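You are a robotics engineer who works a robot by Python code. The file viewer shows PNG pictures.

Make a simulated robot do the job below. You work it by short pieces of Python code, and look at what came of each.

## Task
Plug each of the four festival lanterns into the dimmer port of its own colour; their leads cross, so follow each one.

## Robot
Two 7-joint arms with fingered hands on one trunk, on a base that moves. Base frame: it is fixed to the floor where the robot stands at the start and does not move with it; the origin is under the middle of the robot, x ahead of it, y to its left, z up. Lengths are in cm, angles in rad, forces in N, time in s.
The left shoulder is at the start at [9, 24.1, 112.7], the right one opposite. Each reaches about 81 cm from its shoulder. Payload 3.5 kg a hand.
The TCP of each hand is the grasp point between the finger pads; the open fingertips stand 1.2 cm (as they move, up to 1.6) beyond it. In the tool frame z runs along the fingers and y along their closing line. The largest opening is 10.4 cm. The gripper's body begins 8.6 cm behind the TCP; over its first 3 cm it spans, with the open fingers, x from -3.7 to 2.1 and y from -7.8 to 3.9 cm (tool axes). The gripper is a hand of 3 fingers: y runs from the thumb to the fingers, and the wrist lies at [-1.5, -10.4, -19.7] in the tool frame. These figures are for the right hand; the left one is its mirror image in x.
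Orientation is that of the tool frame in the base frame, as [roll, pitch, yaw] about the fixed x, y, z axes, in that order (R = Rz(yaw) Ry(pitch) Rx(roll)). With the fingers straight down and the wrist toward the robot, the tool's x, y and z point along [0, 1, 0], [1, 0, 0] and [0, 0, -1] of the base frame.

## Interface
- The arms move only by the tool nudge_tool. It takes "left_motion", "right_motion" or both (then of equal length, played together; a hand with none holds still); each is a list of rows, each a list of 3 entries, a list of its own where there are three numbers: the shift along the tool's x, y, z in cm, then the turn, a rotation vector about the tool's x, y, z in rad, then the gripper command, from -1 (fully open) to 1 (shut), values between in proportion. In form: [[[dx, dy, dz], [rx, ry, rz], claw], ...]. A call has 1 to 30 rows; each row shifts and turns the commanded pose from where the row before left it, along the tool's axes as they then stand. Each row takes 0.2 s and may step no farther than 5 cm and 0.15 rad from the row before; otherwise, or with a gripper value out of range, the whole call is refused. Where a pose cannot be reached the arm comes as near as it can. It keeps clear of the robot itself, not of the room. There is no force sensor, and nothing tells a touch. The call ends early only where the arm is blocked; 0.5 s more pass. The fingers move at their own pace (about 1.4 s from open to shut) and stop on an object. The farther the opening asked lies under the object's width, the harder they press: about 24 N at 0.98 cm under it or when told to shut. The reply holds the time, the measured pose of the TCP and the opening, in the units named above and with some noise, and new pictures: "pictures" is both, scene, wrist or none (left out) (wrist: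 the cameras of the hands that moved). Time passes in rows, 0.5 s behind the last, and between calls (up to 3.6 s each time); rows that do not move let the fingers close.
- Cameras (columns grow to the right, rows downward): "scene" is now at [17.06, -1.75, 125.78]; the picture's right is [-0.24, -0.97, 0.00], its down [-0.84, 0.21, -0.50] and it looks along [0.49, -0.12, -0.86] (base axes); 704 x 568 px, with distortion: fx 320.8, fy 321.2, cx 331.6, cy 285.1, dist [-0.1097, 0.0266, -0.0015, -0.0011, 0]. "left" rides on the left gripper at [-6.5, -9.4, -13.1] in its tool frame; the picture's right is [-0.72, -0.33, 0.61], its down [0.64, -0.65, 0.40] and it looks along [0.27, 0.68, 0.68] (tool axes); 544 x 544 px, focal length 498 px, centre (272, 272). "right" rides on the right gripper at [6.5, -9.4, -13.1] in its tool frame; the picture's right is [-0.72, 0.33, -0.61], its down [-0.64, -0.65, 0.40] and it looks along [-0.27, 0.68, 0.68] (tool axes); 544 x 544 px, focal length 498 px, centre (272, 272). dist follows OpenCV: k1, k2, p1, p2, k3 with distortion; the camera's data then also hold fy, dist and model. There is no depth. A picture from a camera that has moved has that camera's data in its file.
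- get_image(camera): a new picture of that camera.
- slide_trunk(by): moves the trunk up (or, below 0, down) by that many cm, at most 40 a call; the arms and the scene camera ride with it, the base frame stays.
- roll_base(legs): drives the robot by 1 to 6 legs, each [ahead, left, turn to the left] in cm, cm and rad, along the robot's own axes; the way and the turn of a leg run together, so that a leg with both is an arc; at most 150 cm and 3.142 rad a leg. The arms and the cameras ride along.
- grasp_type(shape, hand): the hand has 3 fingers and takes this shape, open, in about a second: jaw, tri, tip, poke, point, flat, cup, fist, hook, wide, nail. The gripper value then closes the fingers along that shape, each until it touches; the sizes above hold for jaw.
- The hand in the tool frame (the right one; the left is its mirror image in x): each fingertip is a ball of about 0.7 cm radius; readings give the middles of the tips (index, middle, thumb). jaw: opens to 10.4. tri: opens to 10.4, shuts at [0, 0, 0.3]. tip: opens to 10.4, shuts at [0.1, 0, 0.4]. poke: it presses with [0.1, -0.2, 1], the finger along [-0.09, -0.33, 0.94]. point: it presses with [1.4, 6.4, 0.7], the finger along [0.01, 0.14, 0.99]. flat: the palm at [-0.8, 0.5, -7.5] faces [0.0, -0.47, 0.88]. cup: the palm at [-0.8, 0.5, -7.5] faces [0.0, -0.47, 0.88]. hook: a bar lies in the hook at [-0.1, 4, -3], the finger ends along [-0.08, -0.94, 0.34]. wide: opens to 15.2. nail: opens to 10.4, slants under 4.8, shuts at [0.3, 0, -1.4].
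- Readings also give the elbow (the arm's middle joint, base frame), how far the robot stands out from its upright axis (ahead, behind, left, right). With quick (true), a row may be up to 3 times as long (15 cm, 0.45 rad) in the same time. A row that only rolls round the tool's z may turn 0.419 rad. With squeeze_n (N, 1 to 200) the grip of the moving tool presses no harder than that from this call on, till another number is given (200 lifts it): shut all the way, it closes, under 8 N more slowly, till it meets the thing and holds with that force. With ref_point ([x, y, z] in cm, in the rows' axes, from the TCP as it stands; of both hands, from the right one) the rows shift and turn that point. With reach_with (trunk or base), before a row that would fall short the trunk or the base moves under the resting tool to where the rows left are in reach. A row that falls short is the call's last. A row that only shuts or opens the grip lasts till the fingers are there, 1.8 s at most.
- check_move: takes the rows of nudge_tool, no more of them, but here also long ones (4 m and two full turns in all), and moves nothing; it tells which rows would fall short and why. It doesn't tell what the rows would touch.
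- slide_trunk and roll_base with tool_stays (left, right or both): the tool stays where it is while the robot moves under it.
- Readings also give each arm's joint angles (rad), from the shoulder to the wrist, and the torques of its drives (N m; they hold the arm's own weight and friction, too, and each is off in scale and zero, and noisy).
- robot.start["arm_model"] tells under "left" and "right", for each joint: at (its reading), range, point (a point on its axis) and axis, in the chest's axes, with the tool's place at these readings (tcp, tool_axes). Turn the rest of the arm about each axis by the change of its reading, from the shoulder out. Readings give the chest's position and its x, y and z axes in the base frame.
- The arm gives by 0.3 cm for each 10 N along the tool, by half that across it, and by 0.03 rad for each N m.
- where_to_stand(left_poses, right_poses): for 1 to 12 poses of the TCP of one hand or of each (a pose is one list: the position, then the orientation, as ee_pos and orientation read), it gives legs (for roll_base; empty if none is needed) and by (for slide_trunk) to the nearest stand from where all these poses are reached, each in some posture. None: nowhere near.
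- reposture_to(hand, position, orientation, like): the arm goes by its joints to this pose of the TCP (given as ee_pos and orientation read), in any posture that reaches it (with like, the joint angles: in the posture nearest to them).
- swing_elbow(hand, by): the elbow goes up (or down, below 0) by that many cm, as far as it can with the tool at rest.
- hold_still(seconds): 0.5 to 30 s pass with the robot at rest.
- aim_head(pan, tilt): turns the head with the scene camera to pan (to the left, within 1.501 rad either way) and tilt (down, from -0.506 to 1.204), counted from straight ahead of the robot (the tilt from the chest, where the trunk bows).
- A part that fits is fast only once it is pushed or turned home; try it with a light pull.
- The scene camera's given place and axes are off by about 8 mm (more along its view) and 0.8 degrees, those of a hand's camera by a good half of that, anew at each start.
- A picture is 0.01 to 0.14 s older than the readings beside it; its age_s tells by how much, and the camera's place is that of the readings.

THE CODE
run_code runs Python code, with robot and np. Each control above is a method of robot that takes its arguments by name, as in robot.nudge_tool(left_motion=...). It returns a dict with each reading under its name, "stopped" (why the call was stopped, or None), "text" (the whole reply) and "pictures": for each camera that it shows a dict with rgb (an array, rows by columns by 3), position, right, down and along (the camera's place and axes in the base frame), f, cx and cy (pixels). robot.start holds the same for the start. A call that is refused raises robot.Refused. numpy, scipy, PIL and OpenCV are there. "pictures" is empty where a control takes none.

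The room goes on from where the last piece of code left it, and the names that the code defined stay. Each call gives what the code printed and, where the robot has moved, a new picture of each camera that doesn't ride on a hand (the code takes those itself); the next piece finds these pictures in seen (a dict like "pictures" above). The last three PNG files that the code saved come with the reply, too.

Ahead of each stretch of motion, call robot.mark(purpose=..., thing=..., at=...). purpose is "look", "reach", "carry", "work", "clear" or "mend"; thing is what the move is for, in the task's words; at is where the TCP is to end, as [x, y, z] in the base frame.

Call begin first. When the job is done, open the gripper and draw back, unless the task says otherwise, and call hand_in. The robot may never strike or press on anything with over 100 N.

Request:
begin()

```text
The code runs in /workdir/runs/start0.
time: 0.0
left_ee_pos: [46.79, 11.64, 107.74]
left_orientation: [-3.141, 0.001, 1.572]
left_grip_width: 10.36
left_shape: jaw
left_fingertips: [[-0.59, 5.79, 0.31], [1.06, 5.88, 0.5], [0.0, -5.87, 0.17]]
left_joint angles: [1.751, 0.543, -0.99, 2.14, 1.171, -2.011, 1.339]
left_joint torques: [10.64, 0.12, 4.72, -0.64, -0.42, 0.07, 0.06]
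left_elbow: [35.74, 37.78, 114.05]
right_ee_pos: [41.99, -31.07, 109.64]
right_orientation: [3.14, 0.002, 1.57]
right_grip_width: 10.37
right_shape: jaw
right_fingertips: [[0.57, 5.76, 0.26], [-1.14, 5.96, 0.51], [0.05, -5.89, 0.31]]
right_joint angles: [1.358, 1.103, -0.347, 2.29, 1.391, -1.993, 0.881]
right_joint torques: [8.2, 3.43, 3.77, -0.71, -0.4, 0.44, 0.21]
right_elbow: [23.32, -50.51, 109.63]
trunk travel left (down, up): [-22.5, 52.9]
robot x, y, heading: [0.4, 0.24, -0.005]
stands out: [54.4, 24.0, 44.8, 58.2]
chest position: [7.03, 0.07, 113.1]
chest axes: [[0.9807, 0.0, -0.1953], [0.0, 1.0, 0.0], [0.1953, 0.0, 0.9807]]
head pan, tilt: [-0.244, 1.044]
at 0 s; pictures: scene
```

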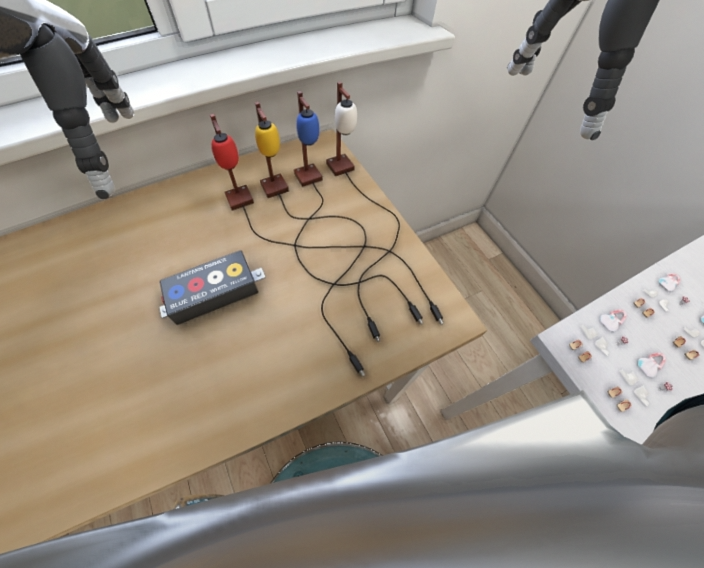

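```python
import cv2, json
from PIL import Image
s=robot.start
for k,v in s.items():
    if k not in('pictures','text'): print(k,v)
p=s['pictures']['scene']
print({k:v for k,v in p.items() if k!='rgb'})
def crop(rgb,box,sc,name):
    im=Image.fromarray(rgb).crop(box); im=im.resize((int(im.width*sc),int(im.height*sc)),Image.BICUBIC); im.save(name)
crop(p['rgb'],(200,70,480,390),4,'a.png')
crop(p['rgb'],(145,235,285,335),8,'b.png')
```

```text
stopped None
time 0.0
left_ee_pos [46.79, 11.64, 107.74]
left_orientation [-3.141, 0.001, 1.572]
left_grip_width 10.36
left_shape jaw
left_fingertips [[-0.59, 5.79, 0.31], [1.06, 5.88, 0.5], [0.0, -5.87, 0.17]]
left_joint angles [1.751, 0.543, -0.99, 2.14, 1.171, -2.011, 1.339]
left_joint torques [10.64, 0.12, 4.72, -0.64, -0.42, 0.07, 0.06]
left_elbow [35.74, 37.78, 114.05]
right_ee_pos [41.99, -31.07, 109.64]
right_orientation [3.14, 0.002, 1.57]
right_grip_width 10.37
right_shape jaw
right_fingertips [[0.57, 5.76, 0.26], [-1.14, 5.96, 0.51], [0.05, -5.89, 0.31]]
right_joint angles [1.358, 1.103, -0.347, 2.29, 1.391, -1.993, 0.881]
right_joint torques [8.2, 3.43, 3.77, -0.71, -0.4, 0.44, 0.21]
right_elbow [23.32, -50.51, 109.63]
trunk travel left (down, up) [-22.5, 52.9]
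robot x, y, heading [0.4, 0.24, -0.005]
stands out [54.4, 24.0, 44.8, 58.2]
chest position [7.03, 0.07, 113.1]
chest axes [[0.9807, 0.0, -0.1953], [0.0, 1.0, 0.0], [0.1953, 0.0, 0.9807]]
head pan, tilt [-0.244, 1.044]
arm_model {'left': {'at': [1.75109, 0.54315, -0.98943, 2.1396, 1.17059, -2.0101, 1.33954], 'range': [[-1.15192, 2.96706], [-0.40143, 2.56563], [-2.56563, 2.56563], [0.03491, 2.51327], [-2.86234, 2.86234], [-2.00713, 2.00713], [-3.00197, 3.00197]], 'point': [[2.0, 17.35, 0.0], [2.0, 24.05, 0.0], [9.62, 28.73, 1.39], [28.34, 37.58, 6.41], [29.29, 29.88, 11.63], [25.91, 13.19, 19.92], [30.01, 13.2, 16.26]], 'axis': [[0.0, -1.0, 0.0], [-0.1794, 0.0, 0.9838], [-0.8422, -0.5168, -0.1536], [0.4291, -0.4702, -0.7712], [0.1786, 0.8812, -0.4378], [-0.6482, -0.2293, -0.7261], [-0.7459, -0.0005, 0.6661]], 'slides': [False, False, False, False, False, False, False], 'tcp': [40.0, 11.69, 2.61], 'tool_axes': [[-0.0004, 1.0, 0.0002], [0.9808, 0.0004, 0.1949], [0.1949, 0.0003, -0.9808]]}, 'right': {'at': [1.35874, 1.10218, -0.3468, 2.2904, 1.39138, -1.99334, 0.88069], 'range': [[-1.15192, 2.96706], [-0.40143, 2.56563], [-2.56563, 2.56563], [0.03491, 2.51327], [-2.86234, 2.86234], [-2.00713, 2.00713], [-3.00197, 3.00197]], 'point': [[2.0, -17.35, 0.0], [2.0, -24.05, 0.0], [6.0, -32.12, -0.86], [16.74, -50.52, -0.41], [19.35, -45.89, 7.3], [20.88, -32.57, 20.66], [24.98, -32.57, 17.0]], 'axis': [[0.0, -1.0, 0.0], [-0.2105, 0.0, -0.9776], [0.4415, -0.8922, -0.0951], [-0.7487, -0.4247, 0.5089], [0.0809, 0.7035, 0.7061], [0.5137, -0.6365, 0.5753], [0.7459, -0.0001, -0.6661]], 'slides': [False, False, False, False, False, False, False], 'tcp': [34.97, -31.06, 3.35], 'tool_axes': [[-0.0001, 1.0, -0.0002], [0.9808, 0.0001, 0.1948], [0.1948, -0.0002, -0.9808]]}}
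{'position': array([ 17.06,  -1.75, 125.78]), 'right': array([-0.2425, -0.9701,  0.    ]), 'down': array([-0.8388,  0.2097, -0.5025]), 'along': array([ 0.4875, -0.1219, -0.8646]), 'f': 320.8, 'cx': 331.6, 'cy': 285.1, 'fy': 321.2, 'dist': array([-0.1097,  0.0266, -0.0015, -0.0011,  0.    ]), 'model': 'radial', 'age_s': 0.021}
at 0 s; pictures: a.png, b.png
```

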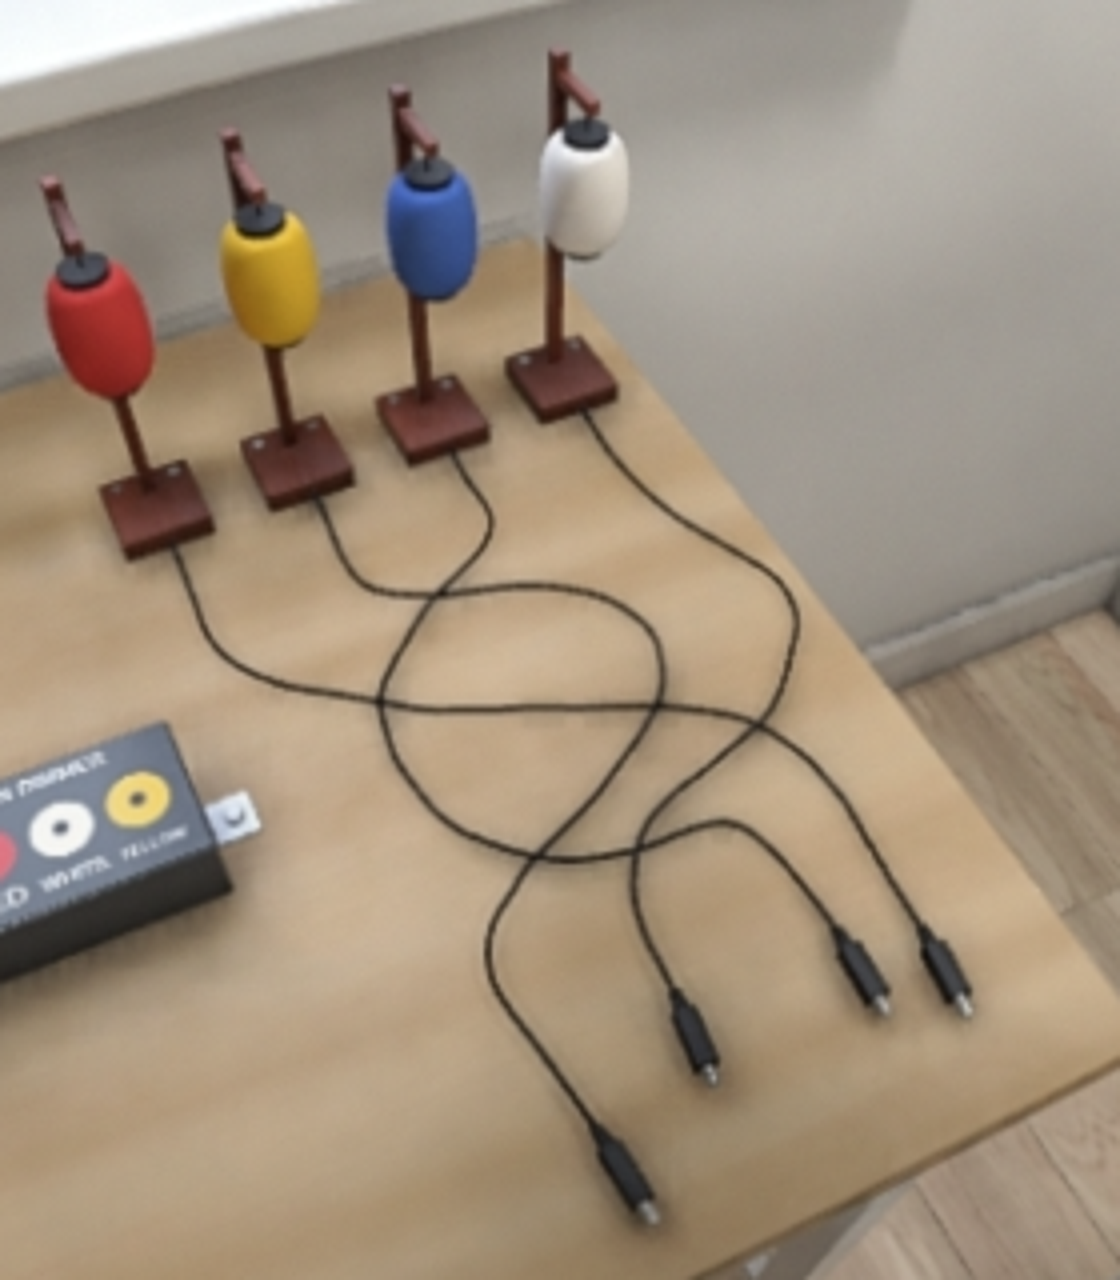

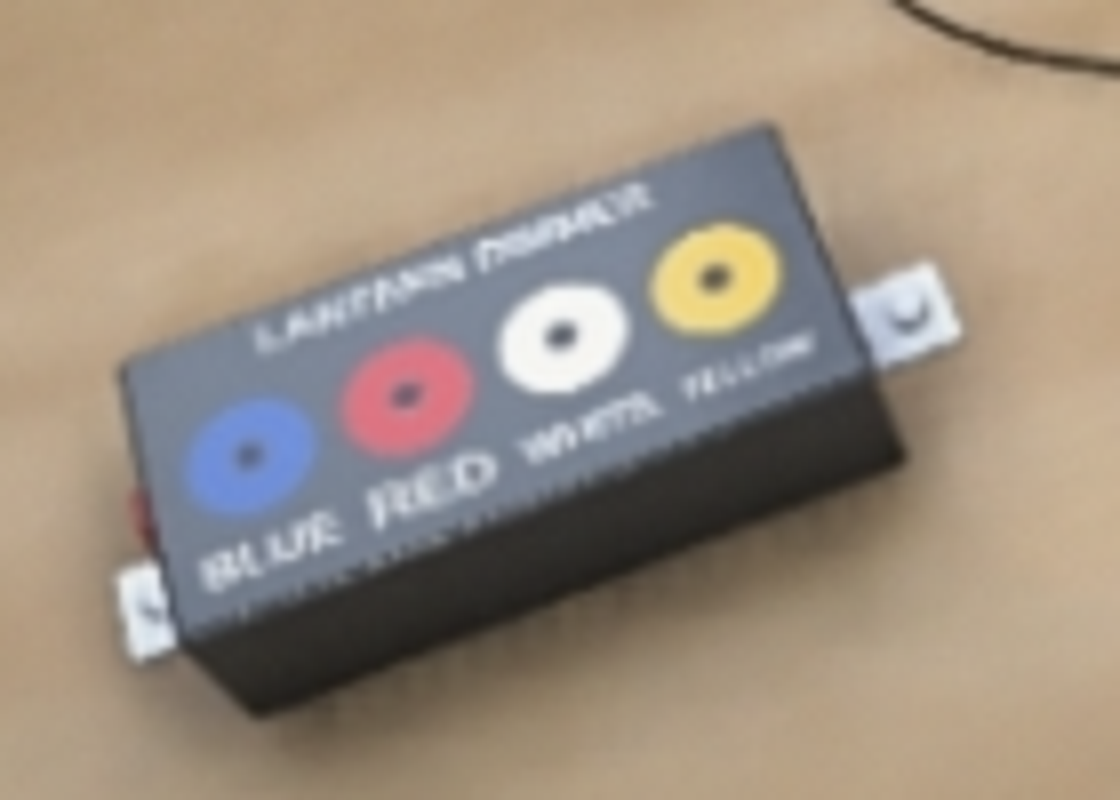

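```python
P0={}
for c in ('left','right','scene'):
    r=robot.get_image(camera=c)
    P0[c]=r['pictures'][c]
    print({k:v for k,v in P0[c].items() if k!='rgb'})
    if c!='scene':Image.fromarray(P0[c]['rgb']).resize((1088,1088),Image.BICUBIC).save(c+'.png')
print(r.keys())
```

```text
{'position': array([ 37.38,   5.08, 120.9 ]), 'right': array([-0.3261, -0.7198, -0.6129]), 'down': array([-0.6538,  0.6399, -0.4037]), 'along': array([ 0.6829,  0.2691, -0.6792]), 'f': 497.6, 'cx': 272.0, 'cy': 272.0, 'age_s': 0.025}
{'position': array([ 32.5 , -24.56, 122.81]), 'right': array([ 0.3269, -0.7192,  0.6131]), 'down': array([-0.6529, -0.6409, -0.4038]), 'along': array([ 0.6834, -0.2682, -0.6791]), 'f': 497.6, 'cx': 272.0, 'cy': 272.0, 'age_s': 0.021}
{'position': array([ 17.06,  -1.75, 125.78]), 'right': array([-0.2425, -0.9701,  0.    ]), 'down': array([-0.8388,  0.2097, -0.5025]), 'along': array([ 0.4875, -0.1219, -0.8646]), 'f': 320.8, 'cx': 331.6, 'cy': 285.1, 'fy': 321.2, 'dist': array([-0.1097,  0.0266, -0.0015, -0.0011,  0.    ]), 'model': 'radial', 'age_s': 0.021}
dict_keys(['stopped', 'text', 'taken', 'pictures'])
at 0 s; pictures: left.png, right.png
```

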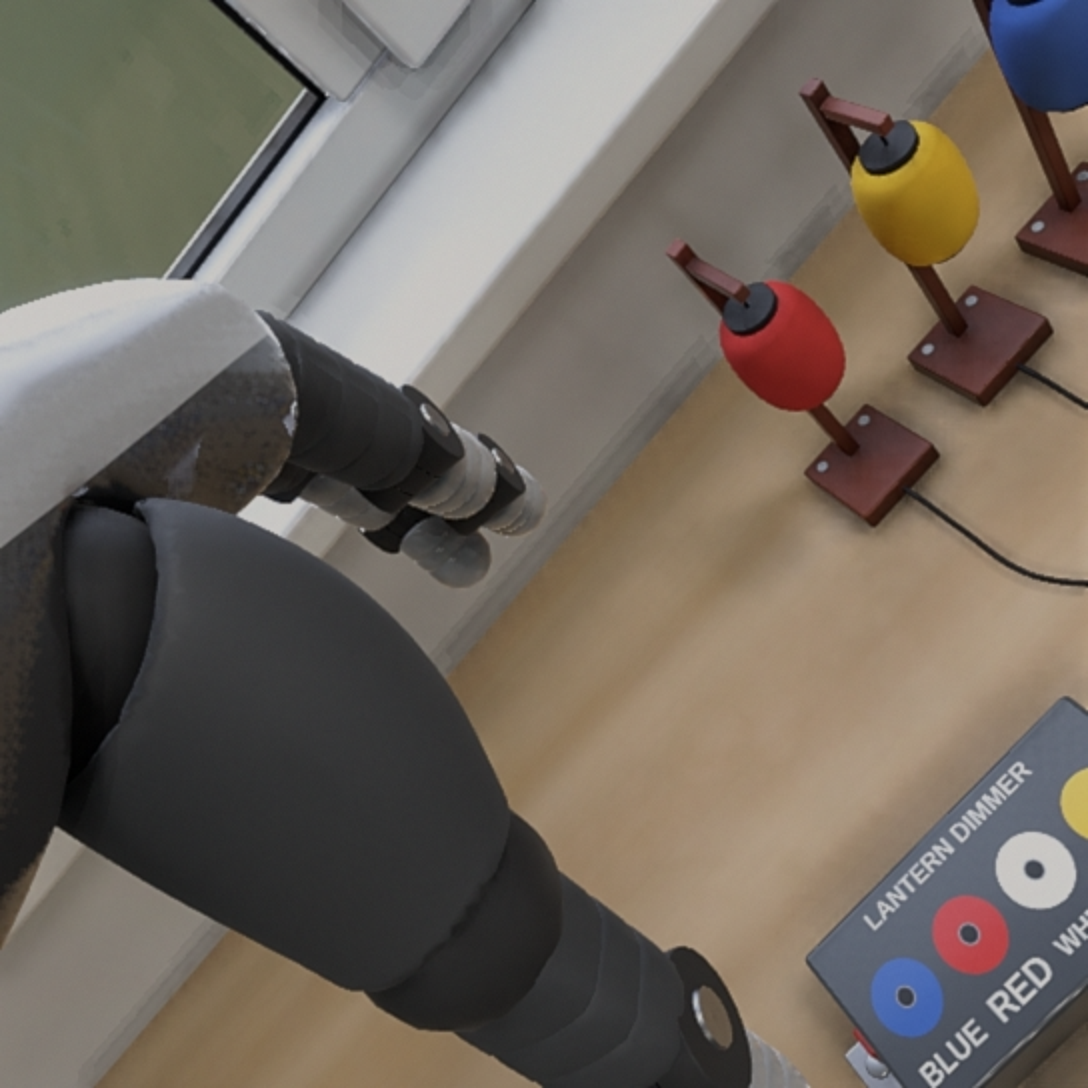

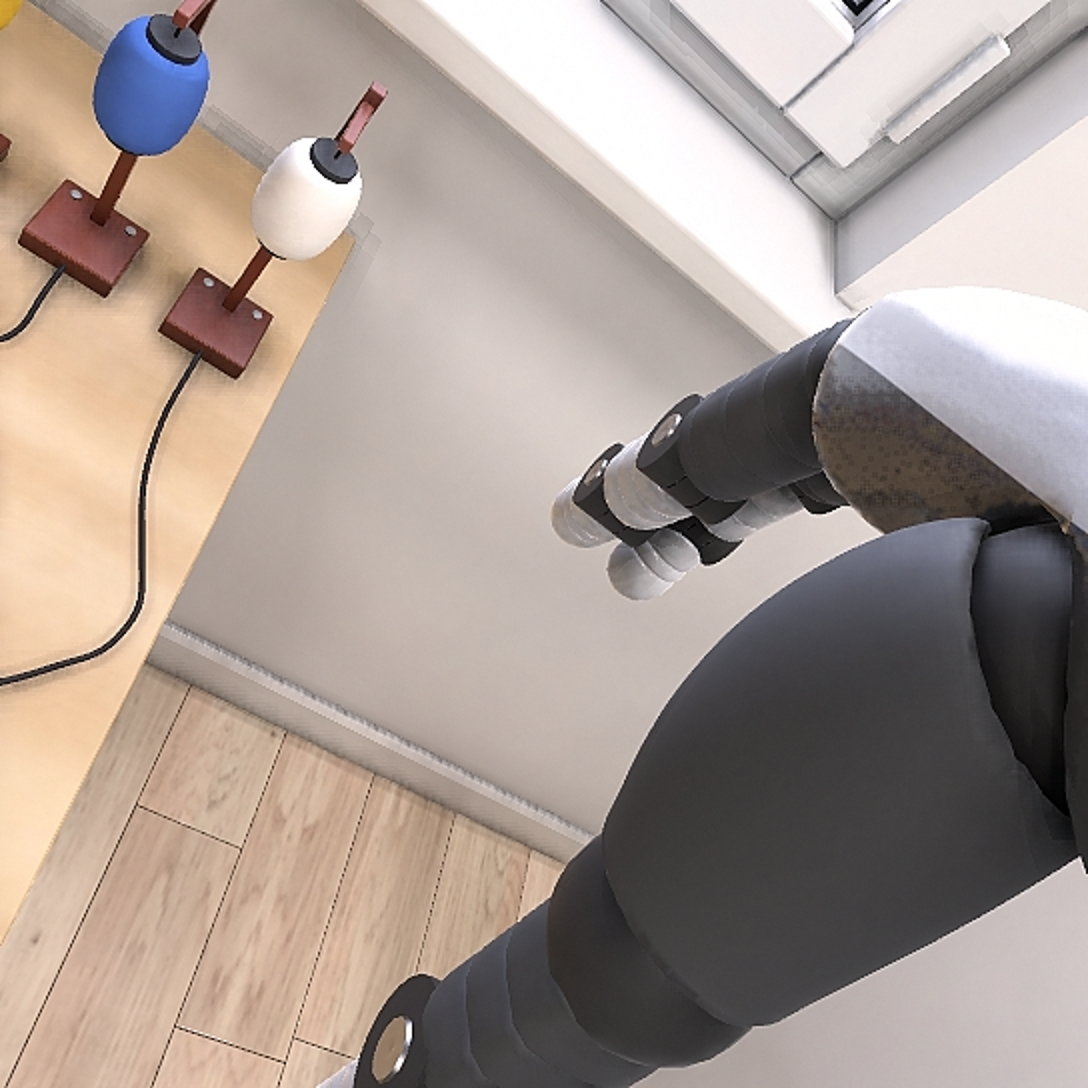

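```python
from scipy.spatial.transform import Rotation as Rot
from scipy.optimize import least_squares
np.set_printoptions(precision=3,suppress=True,linewidth=150)
def camR(p):
    M=np.array([p['right'],p['down'],p['along']]).T
    U,_,Vt=np.linalg.svd(M); return U@Vt
def Kd(p):
    K=np.array([[p['f'],0,p['cx']],[0,p.get('fy',p['f']),p['cy']],[0,0,1.]])
    return K,np.array(p.get('dist',np.zeros(5)),float)
def ray(p,uv):
    K,d=Kd(p)
    n=cv2.undistortPointsIter(np.array([[uv]],float),K,d,None,None,(cv2.TERM_CRITERIA_COUNT|cv2.TERM_CRITERIA_EPS,50,1e-9))[0,0]
    v=camR(p)@np.array([n[0],n[1],1]); return np.array(p['position'],float),v/np.linalg.norm(v)
def onz(p,uv,z):
    o,v=ray(p,uv); return o+v*(z-o[2])/v[2]
def proj(p,X):
    K,d=Kd(p); X=np.atleast_2d(np.array(X,float))
    Xc=(X-np.array(p['position']))@camR(p)
    return cv2.projectPoints(Xc,np.zeros(3),np.zeros(3),K,d)[0][:,0,:]
def tri(obs):
    A=np.zeros((3,3));b=np.zeros(3);rs=[ray(p,uv) for p,uv in obs]
    for o,v in rs:
        M=np.eye(3)-np.outer(v,v);A+=M;b+=M@o
    X=np.linalg.solve(A,b)
    return X,[float(np.linalg.norm(np.cross(X-o,v))) for o,v in rs]
S=P0['scene'];L=P0['left'];Rr=P0['right']
def a(u,v): return (200+u/4-.5,70+v/4-.5)
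def b(u,v): return (145+u/8-.5,235+v/8-.5)
def h(u,v): return (u/2-.5,v/2-.5)
print('blue',tri([(S,b(249,456)),(L,h(906,997))]))
print('red',tri([(S,b(405,396)),(L,h(969,934))]))
print('white',tri([(S,b(562,336)),(L,h(1035,870))]))
print('redcord',tri([(S,a(175,548)),(L,h(908,491))]))
print('yelcord',tri([(S,a(319,499)),(L,h(1021,368))]))
print('bluecord',tri([(S,a(453,454)),(Rr,h(61,270))]))
print('whitecord',tri([(S,a(585,412)),(Rr,h(198,356))]))
print('blue screwL',tri([(S,a(394,402)),(Rr,h(76,195)),(L,h(1037,227))]))
print('blue screwL',tri([(Rr,h(76,195)),(L,h(1037,227))]))
print('table corner',tri([(S,a(530,240)),(Rr,h(355,235))]))
```

```text
blue (array([46.962, 16.299, 81.611]), [0.4112559472795654, 0.4112559472795536])
red (array([47.532, 13.046, 81.762]), [0.4075218274922197, 0.4075218274922229])
white (array([48.046,  9.76 , 81.986]), [0.37875124440350566, 0.378751244403509])
redcord (array([65.809,  4.076, 78.769]), [0.39303000478735883, 0.39303000478737077])
yelcord (array([67.021, -3.421, 79.076]), [0.31184786419736915, 0.3118478641973737])
bluecord (array([ 69.721, -10.865,  77.447]), [0.24369909028838777, 0.24369909028840012])
whitecord (array([ 71.277, -18.667,  77.465]), [0.2115041630003306, 0.21150416300031183])
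blue screwL (array([72.795, -8.732, 79.264]), [0.494680895838661, 0.2638929134615283, 0.3921569486706601])
blue screwL (array([72.572, -8.996, 79.492]), [0.2005085517768386, 0.20050855177682747])
table corner (array([ 89.048, -19.856,  76.773]), [0.042271580735122986, 0.04227158073512975])
at 0 s; pictures: none, as the robot has not moved
```

```python
zt=77
plugs={'yellow':[(598,1128),(643,1200),(655,1222)],'white':[(677,990),(706,1062),(713,1081)],'blue':[(838,928),(876,995),(885,1013)],'red':[(924,928),(958,995),(968,1015)]}
for k,v in plugs.items():
    pts=[onz(S,a(*q),zt+.6) for q in v]; d=pts[2]-pts[0]
    print(k,*pts,np.linalg.norm(pts[1]-pts[0]),np.linalg.norm(pts[2]-pts[1]),np.degrees(np.arctan2(d[1],d[0])))
leads={'red':[(175,548),(195,600),(215,645),(280,684),(380,702),(450,710),(660,705),(760,725),(830,780),(924,928)],
'yellow':[(319,499),(345,560),(375,590),(440,595),(530,585),(610,598),(655,640),(660,705),(610,780),(540,855),(497,915),(489,960),(510,1010),(598,1128)],
'blue':[(453,454),(490,510),(485,545),(440,595),(395,660),(381,702),(400,770),(460,828),(540,855),(590,859),(640,848),(720,822),(760,838),(838,928)],
'white':[(585,412),(630,475),(700,532),(775,578),(797,620),(785,685),(760,725),(670,800),(640,848),(633,890),(645,935),(677,990)]}
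import matplotlib; matplotlib.use('Agg'); import matplotlib.pyplot as plt
plt.figure(figsize=(9,9))
for k,v in leads.items():
    pts=np.array([onz(S,a(*q),zt+.2) for q in v]); print(k,np.linalg.norm(np.diff(pts,axis=0),axis=1).sum(),pts[0])
    plt.plot(-pts[:,1],pts[:,0],c=k if k!='white' else 'gray')
    pp=np.array([onz(S,a(*q),zt+.6) for q in plugs[k]]); plt.plot(-pp[:,1],pp[:,0],'k',lw=4)
ports={'blue':b(249,456),'red':b(405,396),'white':b(562,336),'yellow':b(715,278)}
for k,v in ports.items():
    X=onz(S,v,81.7);print(k,X);plt.plot(-X[1],X[0],'o',c=k if k!='white' else 'gray')
c=np.array([onz(S,b(*q),81.7) for q in [(125,365),(770,122),(870,365),(185,638),(125,365)]]);print(c);plt.plot(-c[:,1],c[:,0],'k')
print(onz(S,b(258,715),77),onz(S,b(903,460),77))
e=np.array([onz(S,q,77) for q in [(0,553),(250,466),(486,332),(332,130),(0,236)]]);print(e);plt.plot(-e[:,1],e[:,0],'brown')
plt.axis('equal');plt.grid();plt.savefig('map.png')
crop(S['rgb'],(335,290,455,385),9,'a.png')
```

```text
yellow [31.964 -8.275 77.6  ] [28.792 -9.175 77.6  ] [27.868 -9.377 77.6  ] 3.297604880656411 0.9458362044439779 -164.94459931452013
white [ 36.851 -13.007  77.6  ] [ 33.542 -13.202  77.6  ] [ 32.704 -13.227  77.6  ] 3.3145214955983993 0.8380958960580137 -176.95817210425201
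blue [ 37.907 -20.522  77.6  ] [ 34.583 -20.957  77.6  ] [ 33.731 -21.022  77.6  ] 3.351961043399416 0.8546917824971352 -173.1651886756594
red [ 36.987 -24.13   77.6  ] [ 33.713 -24.314  77.6  ] [ 32.768 -24.363  77.6  ] 3.2796275557130095 0.9458789468028633 -176.84923309201164
Traceback (most recent call last):
  File "code4", line 11, in <module>
    import matplotlib; matplotlib.use('Agg'); import matplotlib.pyplot as plt
    ^^^^^^^^^^^^^^^^^
ModuleNotFoundError: No module named 'matplotlib'
at 0 s; pictures: none, as the robot has not moved
```

```python
for k,v in leads.items():
    pts=np.array([onz(S,a(*q),zt+.2) for q in v]); print(k,np.linalg.norm(np.diff(pts,axis=0),axis=1).sum(),pts[0])
ports={'blue':b(249,456),'red':b(405,396),'white':b(562,336),'yellow':b(715,278)}
for k,v in ports.items():
    X=onz(S,v,81.7);print(k,X)
c=np.array([onz(S,b(*q),81.7) for q in [(125,365),(770,122),(870,365),(185,638),(125,365)]]);print(c)
print(onz(S,b(258,715),77),onz(S,b(903,460),77))
e=np.array([onz(S,q,77) for q in [(0,553),(250,466),(486,332),(332,130),(0,236)]]);print(e)
def topview(p,z,xr,yr,sc,name=None,grid=5):
    H=int((xr[1]-xr[0])*sc);W=int((yr[1]-yr[0])*sc)
    xs=xr[1]-(np.arange(H)+.5)/sc; ys=yr[1]-(np.arange(W)+.5)/sc
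    X,Y=np.meshgrid(xs,ys,indexing='ij')
    uv=proj(p,np.stack([X.ravel(),Y.ravel(),np.full(X.size,z)],1)).reshape(H,W,2).astype(np.float32)
    im=cv2.remap(p['rgb'],uv[...,0],uv[...,1],cv2.INTER_CUBIC)
    if grid:
        for x in np.arange(np.ceil(xr[0]/grid)*grid,xr[1],grid):
            r=int((xr[1]-x)*sc);cv2.line(im,(0,r),(12,r),(0,0,255),1);cv2.putText(im,'%g'%x,(14,r+4),0,.45,(0,0,255),1)
        for y in np.arange(np.ceil(yr[0]/grid)*grid,yr[1],grid):
            cc=int((yr[1]-y)*sc);cv2.line(im,(cc,0),(cc,12),(0,0,255),1);cv2.putText(im,'%g'%y,(cc-8,26),0,.45,(0,0,255),1)
    if name: Image.fromarray(im).save(name)
    return im
topview(S,77.2,(18,80),(-32,28),17,'map.png');
crop(S['rgb'],(335,290,455,385),9,'a.png')
```

```text
red 46.99348075950073 [67.147  4.606 77.2  ]
yellow 51.00107779905497 [68.739 -3.226 77.2  ]
blue 46.291850572849214 [ 70.326 -10.848  77.2  ]
white 41.886824408414036 [ 71.868 -18.722  77.2  ]
blue [46.824 16.677 81.7  ]
red [47.465 13.463 81.7  ]
white [48.116 10.193 81.7  ]
yellow [48.755  6.964 81.7  ]
[[49.677 19.287 81.7  ]
 [52.473  5.445 81.7  ]
 [45.873  4.072 81.7  ]
 [42.987 17.965 81.7  ]
 [49.677 19.287 81.7  ]]
[43.543 18.494 77.   ] [46.351  4.285 77.   ]
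[[ 16.252  42.093  77.   ]
 [ 19.497   9.128  77.   ]
 [ 29.546 -31.395  77.   ]
 [ 88.434 -19.72   77.   ]
 [ 73.562  57.65   77.   ]]
at 0 s; pictures: map.png, a.png
```

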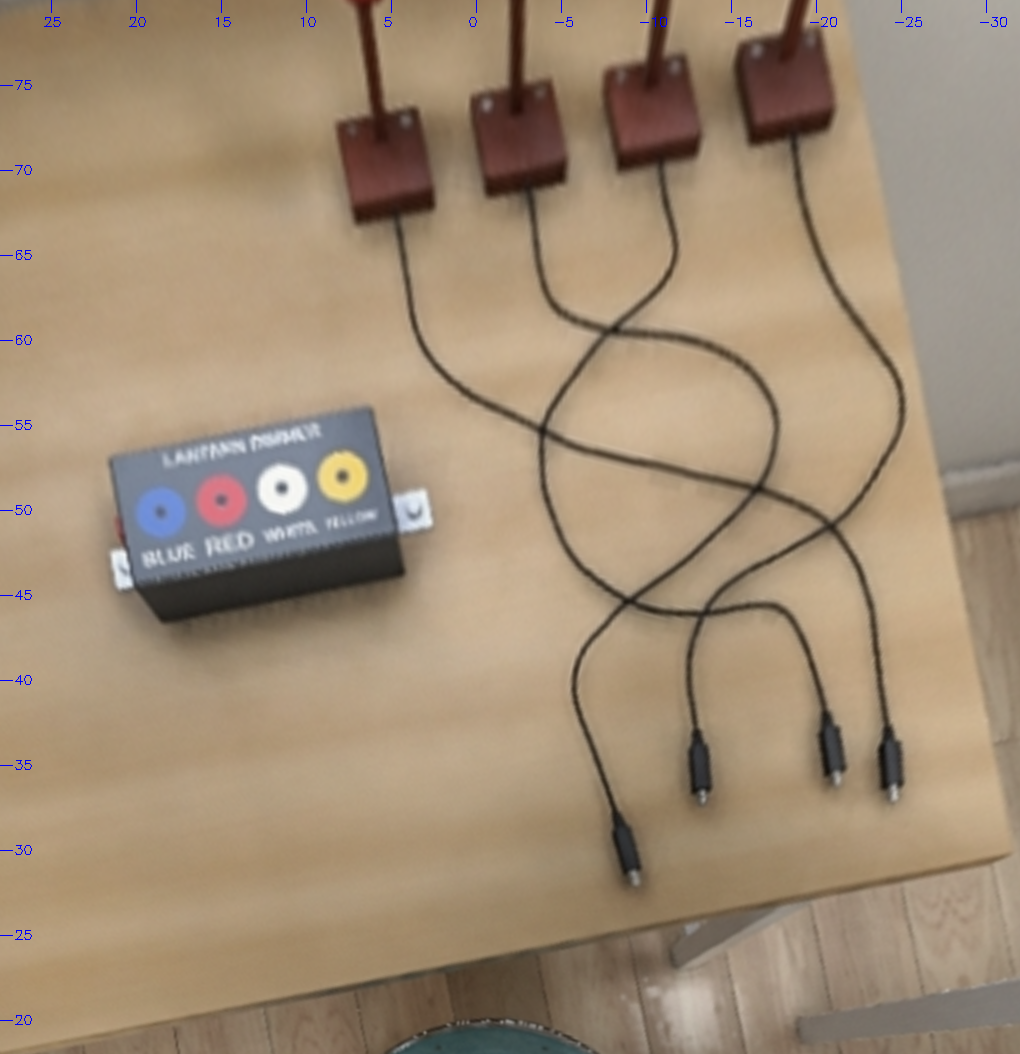

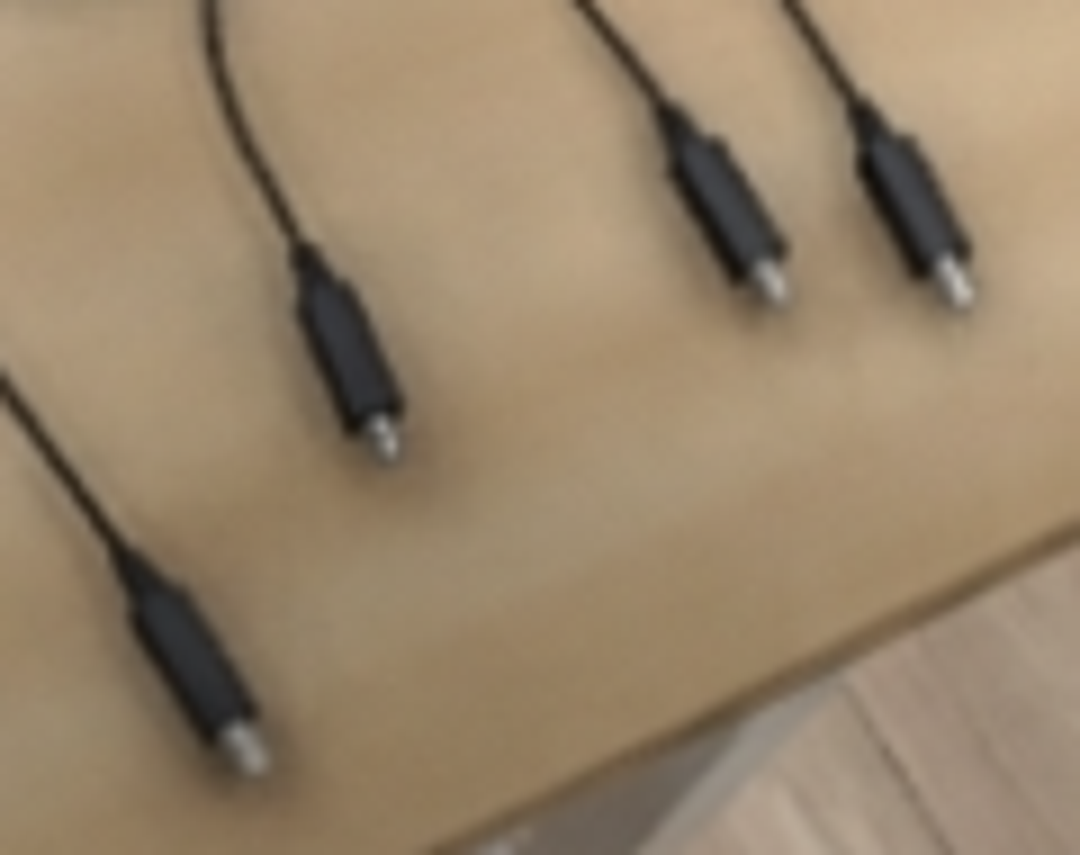

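```python
ims=[robot.get_image(camera='scene')['pictures']['scene']['rgb'].astype(float) for i in range(8)]
Sm=dict(S);Sm['rgb']=np.mean(ims,0).astype(np.uint8)
tiles=[]
for (u,v) in [(440,595),(381,702),(660,705),(760,725),(540,855),(640,848)]:
    x,y=a(u,v);x=int(round(x));y=int(round(y))
    t=Sm['rgb'][y-12:y+13,x-12:x+13]
    tiles.append(cv2.resize(t,(375,375),interpolation=cv2.INTER_LANCZOS4))
Image.fromarray(np.vstack([np.hstack(tiles[:3]),np.hstack(tiles[3:])])).save('a.png')

def rpy2R(o): return Rot.from_euler('xyz',o).as_matrix()
def R2rpy(R): return Rot.from_matrix(R).as_euler('xyz')
def Rz(t): return Rot.from_rotvec([0,0,t]).as_matrix()
def pickR(head,al):
    # head: heading of plug tip; tool y across, z tilted toward the tip
    d=np.array([np.cos(head),np.sin(head),0]);dn=np.array([0,0,-1.])
    z=np.sin(al)*d+np.cos(al)*dn; x=np.cos(al)*d-np.sin(al)*dn
    return np.array([x,np.cross(z,x),z]).T
def insR(yaw,al):
    f=np.array([np.cos(yaw),np.sin(yaw),0]);dn=np.array([0,0,-1.])
    z=np.cos(al)*f+np.sin(al)*dn; x=np.cos(al)*dn-np.sin(al)*f
    return np.array([x,np.cross(z,x),z]).T
AM=s['arm_model']
def fk(hand,q,st):
    m=AM[hand];R=np.eye(3);t=np.zeros(3);pts=[]
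    for i in range(7):
        p=R@np.array(m['point'][i])+t; ax=R@np.array(m['axis'][i]);ax/=np.linalg.norm(ax);pts.append(p)
        Ri=Rot.from_rotvec(ax*(q[i]-m['at'][i])).as_matrix()
        R=Ri@R;t=Ri@(t-p)+p
    C=np.array(st['chest axes']).T;c=np.array(st['chest position'])
    return C@(R@np.array(m['tcp'])+t)+c, C@R@np.array(m['tool_axes']).T,[C@p+c for p in pts]
def ik(hand,p,R,q0,st,w=.3):
    rg=np.array(AM[hand]['range']);q0=np.clip(q0,rg[:,0]+1e-3,rg[:,1]-1e-3)
    def f(q):
        pp,RR,_=fk(hand,q,st)
        return np.r_[pp-p,20*Rot.from_matrix(RR@R.T).as_rotvec(),w*(q-q0)]
    r=least_squares(f,q0,bounds=(rg[:,0],rg[:,1]));return r.x,np.linalg.norm(r.fun[:6])
q0=np.array(s['right_joint angles'])
al=np.radians(40)
for nm,p,hd in [('y',[30,-8.8,78],-165),('w',[34.8,-13,78],-177),('r',[35,-24.2,78],-177)]:
    q,e=ik('right',np.array(p),pickR(np.radians(hd),al),q0,s);print(nm,q,e,fk('right',q,s)[2][3])
for yaw in (0,20,40,60,80,100):
  for p in ([48.7,7,83.5],[46.8,16.6,83.5]):
    q2,e=ik('right',np.array(p),insR(np.radians(yaw),al),q,s);print(yaw,q2,round(e,2),fk('right',q2,s)[2][3])
```

```text
y [ 0.731  0.4   -0.803  1.668  1.591 -1.826 -0.577] 0.011691695241361435 [ 25.273 -33.807  89.122]
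w [ 0.726  0.483 -0.658  1.569  1.613 -1.806 -0.609] 0.012445134348752324 [ 24.849 -36.431  90.092]
r [ 0.671  0.667 -0.513  1.501  1.675 -1.941 -0.817] 0.013281228300613585 [ 22.431 -41.541  91.996]
0 [ 0.597  0.133 -0.929  2.     0.137 -1.115 -0.776] 0.02 [ 22.336 -25.694  85.561]
0 [ 0.71  -0.088 -1.131  1.767 -0.029 -1.12  -0.571] 0.02 [ 24.708 -18.748  87.339]
20 [ 0.645  0.22  -0.819  1.945  0.666 -1.029 -1.239] 0.01 [ 23.721 -28.512  86.623]
20 [ 0.712 -0.009 -0.989  1.771  0.45  -1.    -1.08 ] 0.01 [ 25.22  -21.308  87.263]
40 [ 0.734  0.23  -0.739  1.772  1.152 -1.13  -1.732] 0.01 [ 26.072 -28.972  88.187]
40 [ 0.804  0.028 -0.911  1.637  0.977 -1.029 -1.588] 0.01 [ 27.68  -22.556  88.903]
60 [ 0.847  0.147 -0.669  1.497  1.427 -1.403 -2.141] 0.01 [ 29.007 -26.642  90.119]
60 [ 0.899 -0.044 -0.809  1.374  1.321 -1.264 -2.066] 0.01 [ 29.907 -20.563  91.056]
80 [ 1.022  0.029 -0.669  1.119  1.546 -1.689 -2.495] 0.02 [ 32.721 -23.068  93.891]
80 [ 1.071 -0.18  -0.753  0.955  1.483 -1.549 -2.477] 0.02 [ 32.832 -16.635  95.514]
100 [ 1.301 -0.181 -0.734  0.483  1.53  -1.931 -2.979] 0.09 [ 36.143 -16.67  101.423]
100 [ 1.388 -0.401 -0.896  0.25   1.66  -1.741 -3.002] 1.17 [ 34.631 -10.128 104.416]
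at 0 s; pictures: a.png
```

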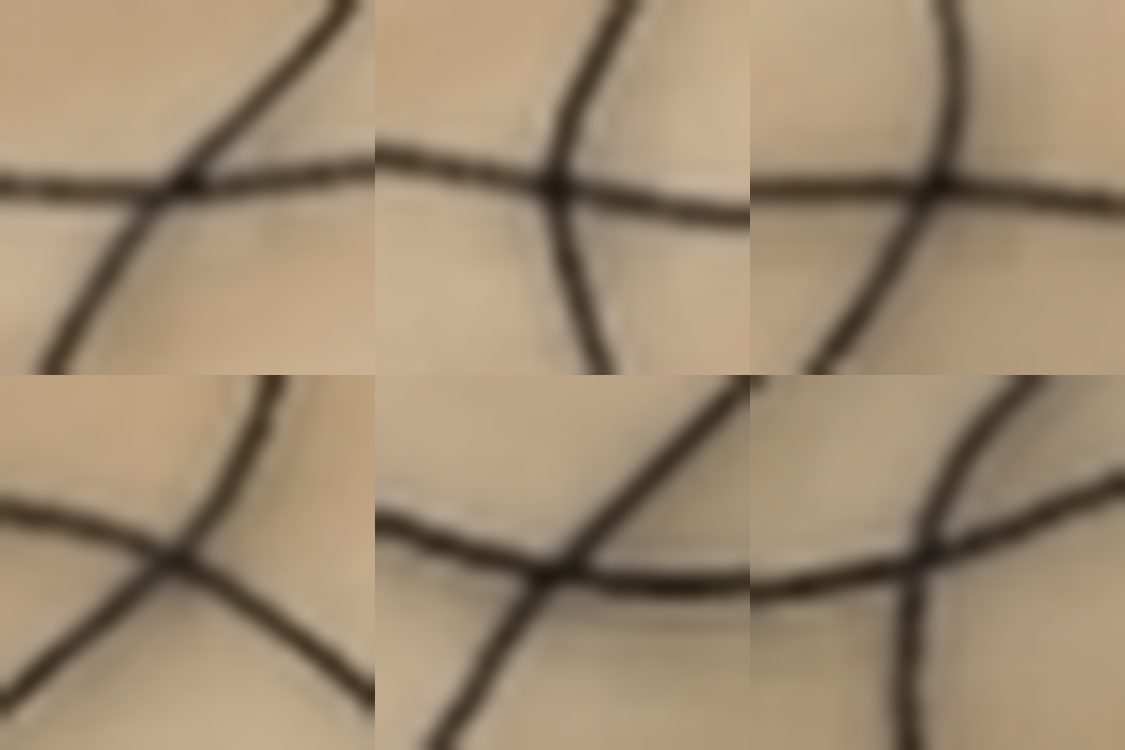

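```python
from scipy.spatial.transform import Slerp
cmd={'right':[np.array(s['right_ee_pos']),rpy2R([np.pi,0,np.pi/2]),-1.],'left':[np.array(s['left_ee_pos']),rpy2R([np.pi,0,np.pi/2]),-1.]}
last={'r':s}
LOG=[]
def claw(w): return float(np.clip(1-2*w/10.4,-1,1))
def mkrows(hand,wps,vs=3.5,ws=.13,n=None):
    p,R,c=cmd[hand];rows=[]
    for wp in wps:
        p1,R1,c1=wp[:3]
        p1=p if p1 is None else np.array(p1,float);R1=R if R1 is None else R1;c1=c if c1 is None else c1
        rv=Rot.from_matrix(R.T@R1).as_rotvec()
        k=wp[3] if len(wp)>3 else max(1,int(np.ceil(max(np.linalg.norm(p1-p)/vs,np.linalg.norm(rv)/ws))))
        Rk=R
        for i in range(k):
            rows.append([(Rk.T@(p1-p)/k).tolist(),(rv/k).tolist(),float(c+(c1-c)*(i+1)/k)])
            Rk=Rk@Rot.from_rotvec(rv/k).as_matrix()
        p,R,c=p1,R1,c1
    return rows,[p,R,c]
def show(r,hand='right'):
    p=np.array(r[hand+'_ee_pos']);R=rpy2R(r[hand+'_orientation'])
    print('t',r['time'],'stopped',r['stopped'],'pos',p,'err',p-cmd[hand][0],'rot err',Rot.from_matrix(R@cmd[hand][1].T).as_rotvec())
    print(' w',r[hand+'_grip_width'],'tips',r[hand+'_fingertips'],'elbow',r[hand+'_elbow'],'chest',r['chest position'])
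    print(' q',r[hand+'_joint angles'],'tau',r[hand+'_joint torques'])
def go(wps,hand='right',pics='wrist',vs=3.5,ws=.13,**kw):
    rows,end=mkrows(hand,wps,vs,ws)
    r=robot.nudge_tool(**{hand+'_motion':rows},pictures=pics,**kw)
    cmd[hand]=end;last['r']=r;show(r,hand);LOG.append(r)
    if r['stopped']: print(r['text'])
    return r
def chk(wps,hand='right',vs=3.5,ws=.13):
    rows,end=mkrows(hand,wps,vs,ws);print(len(rows),robot.check_move(**{hand+'_motion':rows})['text'])
def savep(p,name,sc=2): Image.fromarray(p['rgb']).resize((int(p['rgb'].shape[1]*sc),int(p['rgb'].shape[0]*sc)),Image.BICUBIC).save(name)
def slerp(R0,R1,t): return R0@Rot.from_rotvec(t*Rot.from_matrix(R0.T@R1).as_rotvec()).as_matrix()
robot.mark(purpose='reach',thing='lantern plug',at=[35,-17,88])
r=robot.grasp_type(shape='tip',hand='right');show(r)
Rp=pickR(np.radians(-177),al)
Rm=slerp(cmd['right'][1],Rp,.45)
chk([([40,-24,100],Rm,claw(2.6)),([35,-17,88],Rp,None),([35,-17,78],Rp,None)])
# predicted view of crossings from the mid pose
def camAt(p,R):
    return {'position':p+R@np.array([6.5,-9.4,-13.1]),'right':R@np.array([-.7192,.3269,-.6131]),'down':R@np.array([-.6409,-.6529,.4038]),'along':R@np.array([-.2682,.6834,.6791]),'f':497.6,'cx':272,'cy':272}
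X=np.array([[60.6,-8,77],[54.7,-4,77],[51.2,-16.6,77],[49,-21,77],[44.6,-9,77],[44,-13.5,77],[30,-9,77],[35,-13,77],[36,-21,77],[35,-24,77]])
for t in (.3,.45,.6):
  for p in ([40,-27,102],[39,-24,97]):
    print(t,p,proj(camAt(np.array(p),slerp(cmd['right'][1],Rp,t)),X).round().astype(int).tolist())
savep(robot.get_image(camera='right')['pictures']['right'],'right.png')
```

```text
t 0.9 stopped None pos [ 41.99 -31.08 109.65] err [ 0.   -0.01  0.01] rot err [-0.002 -0.002 -0.001]
 w 10.31 tips [[0.07, 5.8, 0.32], [-0.89, -0.44, -4.21], [0.05, -5.89, 0.31]] elbow [23.32, -50.51, 109.63] chest [7.03, 0.07, 113.1]
 q [1.36, 1.103, -0.347, 2.29, 1.391, -1.993, 0.881] tau [8.16, 3.33, 3.78, -0.75, -0.39, 0.44, 0.21]
18 every row is in reach
right fingertips at the last pose, as now bent (base frame): [[34.4, -11.2, 77.8], [38.4, -17.2, 80.6], [35.2, -22.9, 77.8]]
0.3 [40, -27, 102] [[210, 184], [141, 169], [179, 288], [185, 340], [68, 245], [88, 292], [-137, 320], [-31, 335], [35, 423], [42, 468]]
0.3 [39, -24, 97] [[252, 176], [179, 159], [224, 288], [233, 345], [105, 241], [128, 292], [-115, 324], [1, 342], [77, 440], [85, 491]]
0.45 [40, -27, 102] [[291, 221], [228, 199], [244, 314], [241, 364], [149, 260], [159, 304], [-31, 299], [49, 327], [89, 417], [86, 461]]
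0.45 [39, -24, 97] [[330, 215], [262, 192], [284, 318], [283, 375], [179, 258], [191, 307], [-20, 302], [70, 333], [117, 436], [115, 488]]
0.6 [40, -27, 102] [[368, 265], [307, 237], [305, 349], [293, 398], [221, 284], [222, 326], [57, 296], [119, 331], [138, 421], [127, 463]]
0.6 [39, -24, 97] [[406, 262], [338, 231], [341, 357], [330, 414], [246, 283], [249, 331], [61, 297], [132, 337], [156, 442], [144, 491]]
at 1 s; pictures: scene, right.png
```

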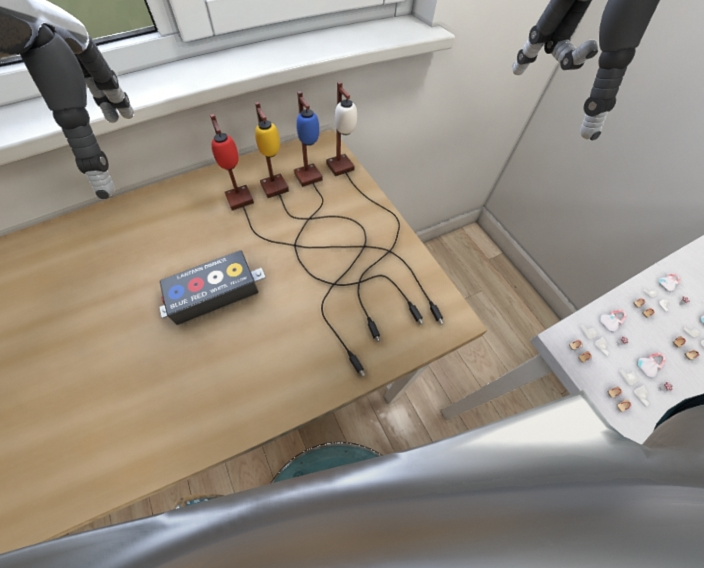

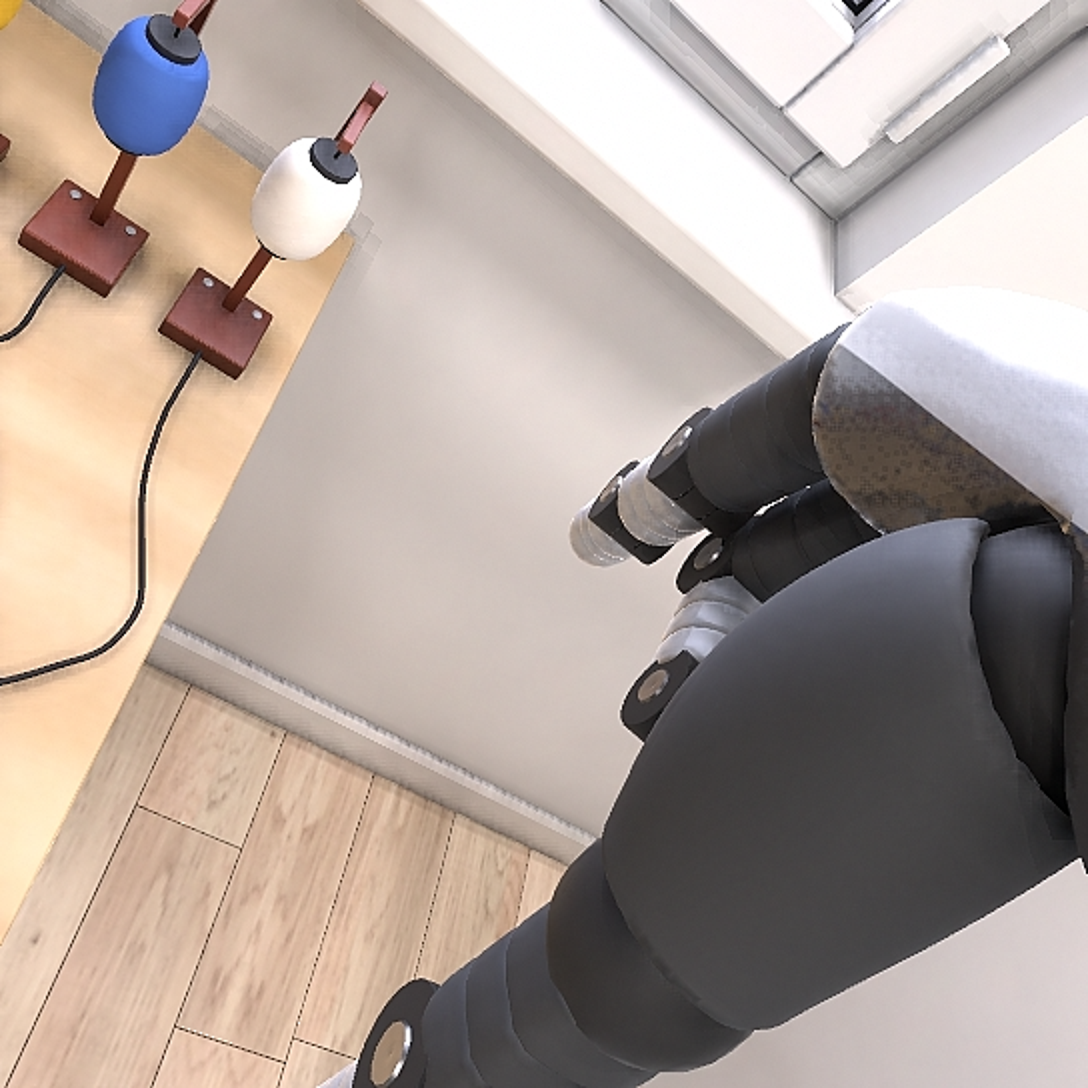

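```python
r=go([([39,-24,97],Rm,claw(2.6))],vs=3)
W1=r['pictures']['right'];savep(W1,'right.png')
```

```text
t 2.8 stopped None pos [ 39.06 -23.95  96.71] err [ 0.06  0.05 -0.29] rot err [ 0.002  0.001 -0.002]
 w 3.03 tips [[-0.01, 2.1, 0.46], [-0.94, -0.4, -4.61], [-0.02, -2.38, 0.35]] elbow [18.77, -51.75, 105.52] chest [6.96, 0.06, 113.24]
 q [0.915, 1.196, -0.436, 2.206, 1.717, -1.449, 0.262] tau [7.95, 6.11, 5.11, 0.96, 0.13, 0.62, 0.24]
at 3 s; pictures: scene, right.png
```

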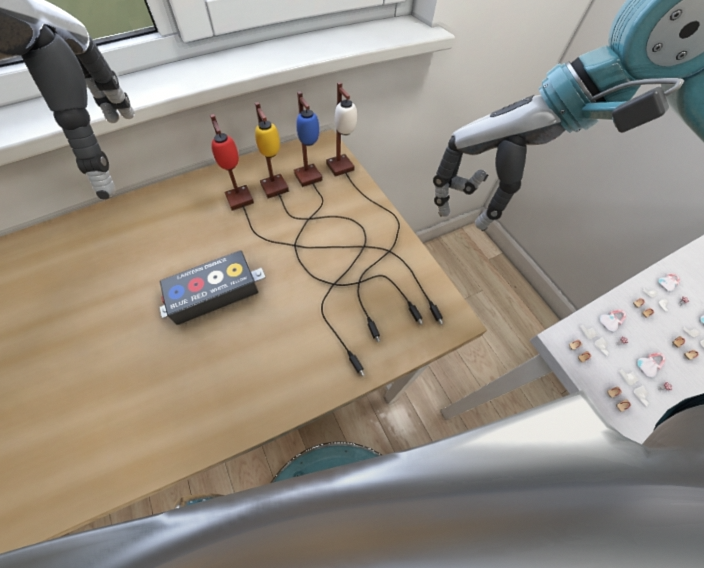

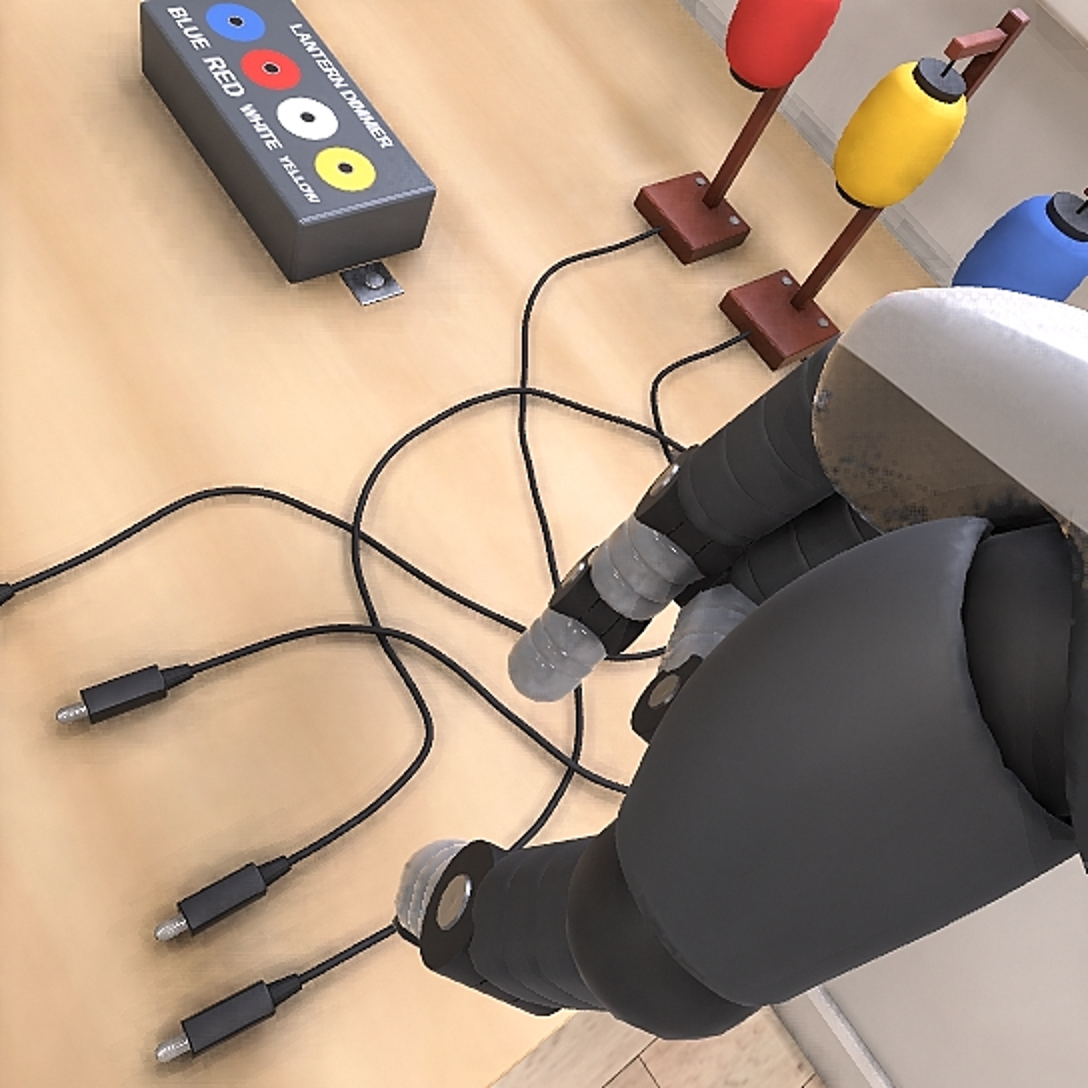

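```python
def avgimg(cam,n=6):
    ps=[robot.get_image(camera=cam)['pictures'][cam] for i in range(n)]
    p=dict(ps[-1]);p['rgb']=np.mean([q['rgb'].astype(float) for q in ps],0).round().astype(np.uint8)
    for k in ('position','right','down','along'): p[k]=np.mean([q[k] for q in ps],0)
    return p,ps
W1b,ps=avgimg('right');print([q['position'] for q in ps],W1['position'], np.abs(ps[0]['rgb'].astype(int)-ps[1]['rgb']).mean())
def gam(x,g=.55): return (255*(x/255.)**g).astype(np.uint8)
tiles=[]
for (u,v) in [(524,391),(357,530),(384,633),(574,765),(678,448),(600,660)]:
    x=int(u/2);y=int(v/2)
    t=W1b['rgb'][y-20:y+20,x-20:x+20]
    tiles.append(gam(cv2.resize(t,(400,400),interpolation=cv2.INTER_CUBIC)))
Image.fromarray(np.vstack([np.hstack(tiles[:3]),np.hstack(tiles[3:])])).save('a.png')
crop(gam(W1b['rgb']),(15,320,175,544),5,'b.png')
crop(W1b['rgb'],(60,0,230,160),6,'c.png')
```

```text
[array([ 32.05, -27.1 , 112.57]), array([ 32.05, -27.1 , 112.57]), array([ 32.05, -27.1 , 112.57]), array([ 32.05, -27.1 , 112.57]), array([ 32.05, -27.1 , 112.57]), array([ 32.05, -27.1 , 112.57])] [ 32.05 -27.1  112.57] 11.09332310589677
at 3 s; pictures: a.png, b.png, c.png
```

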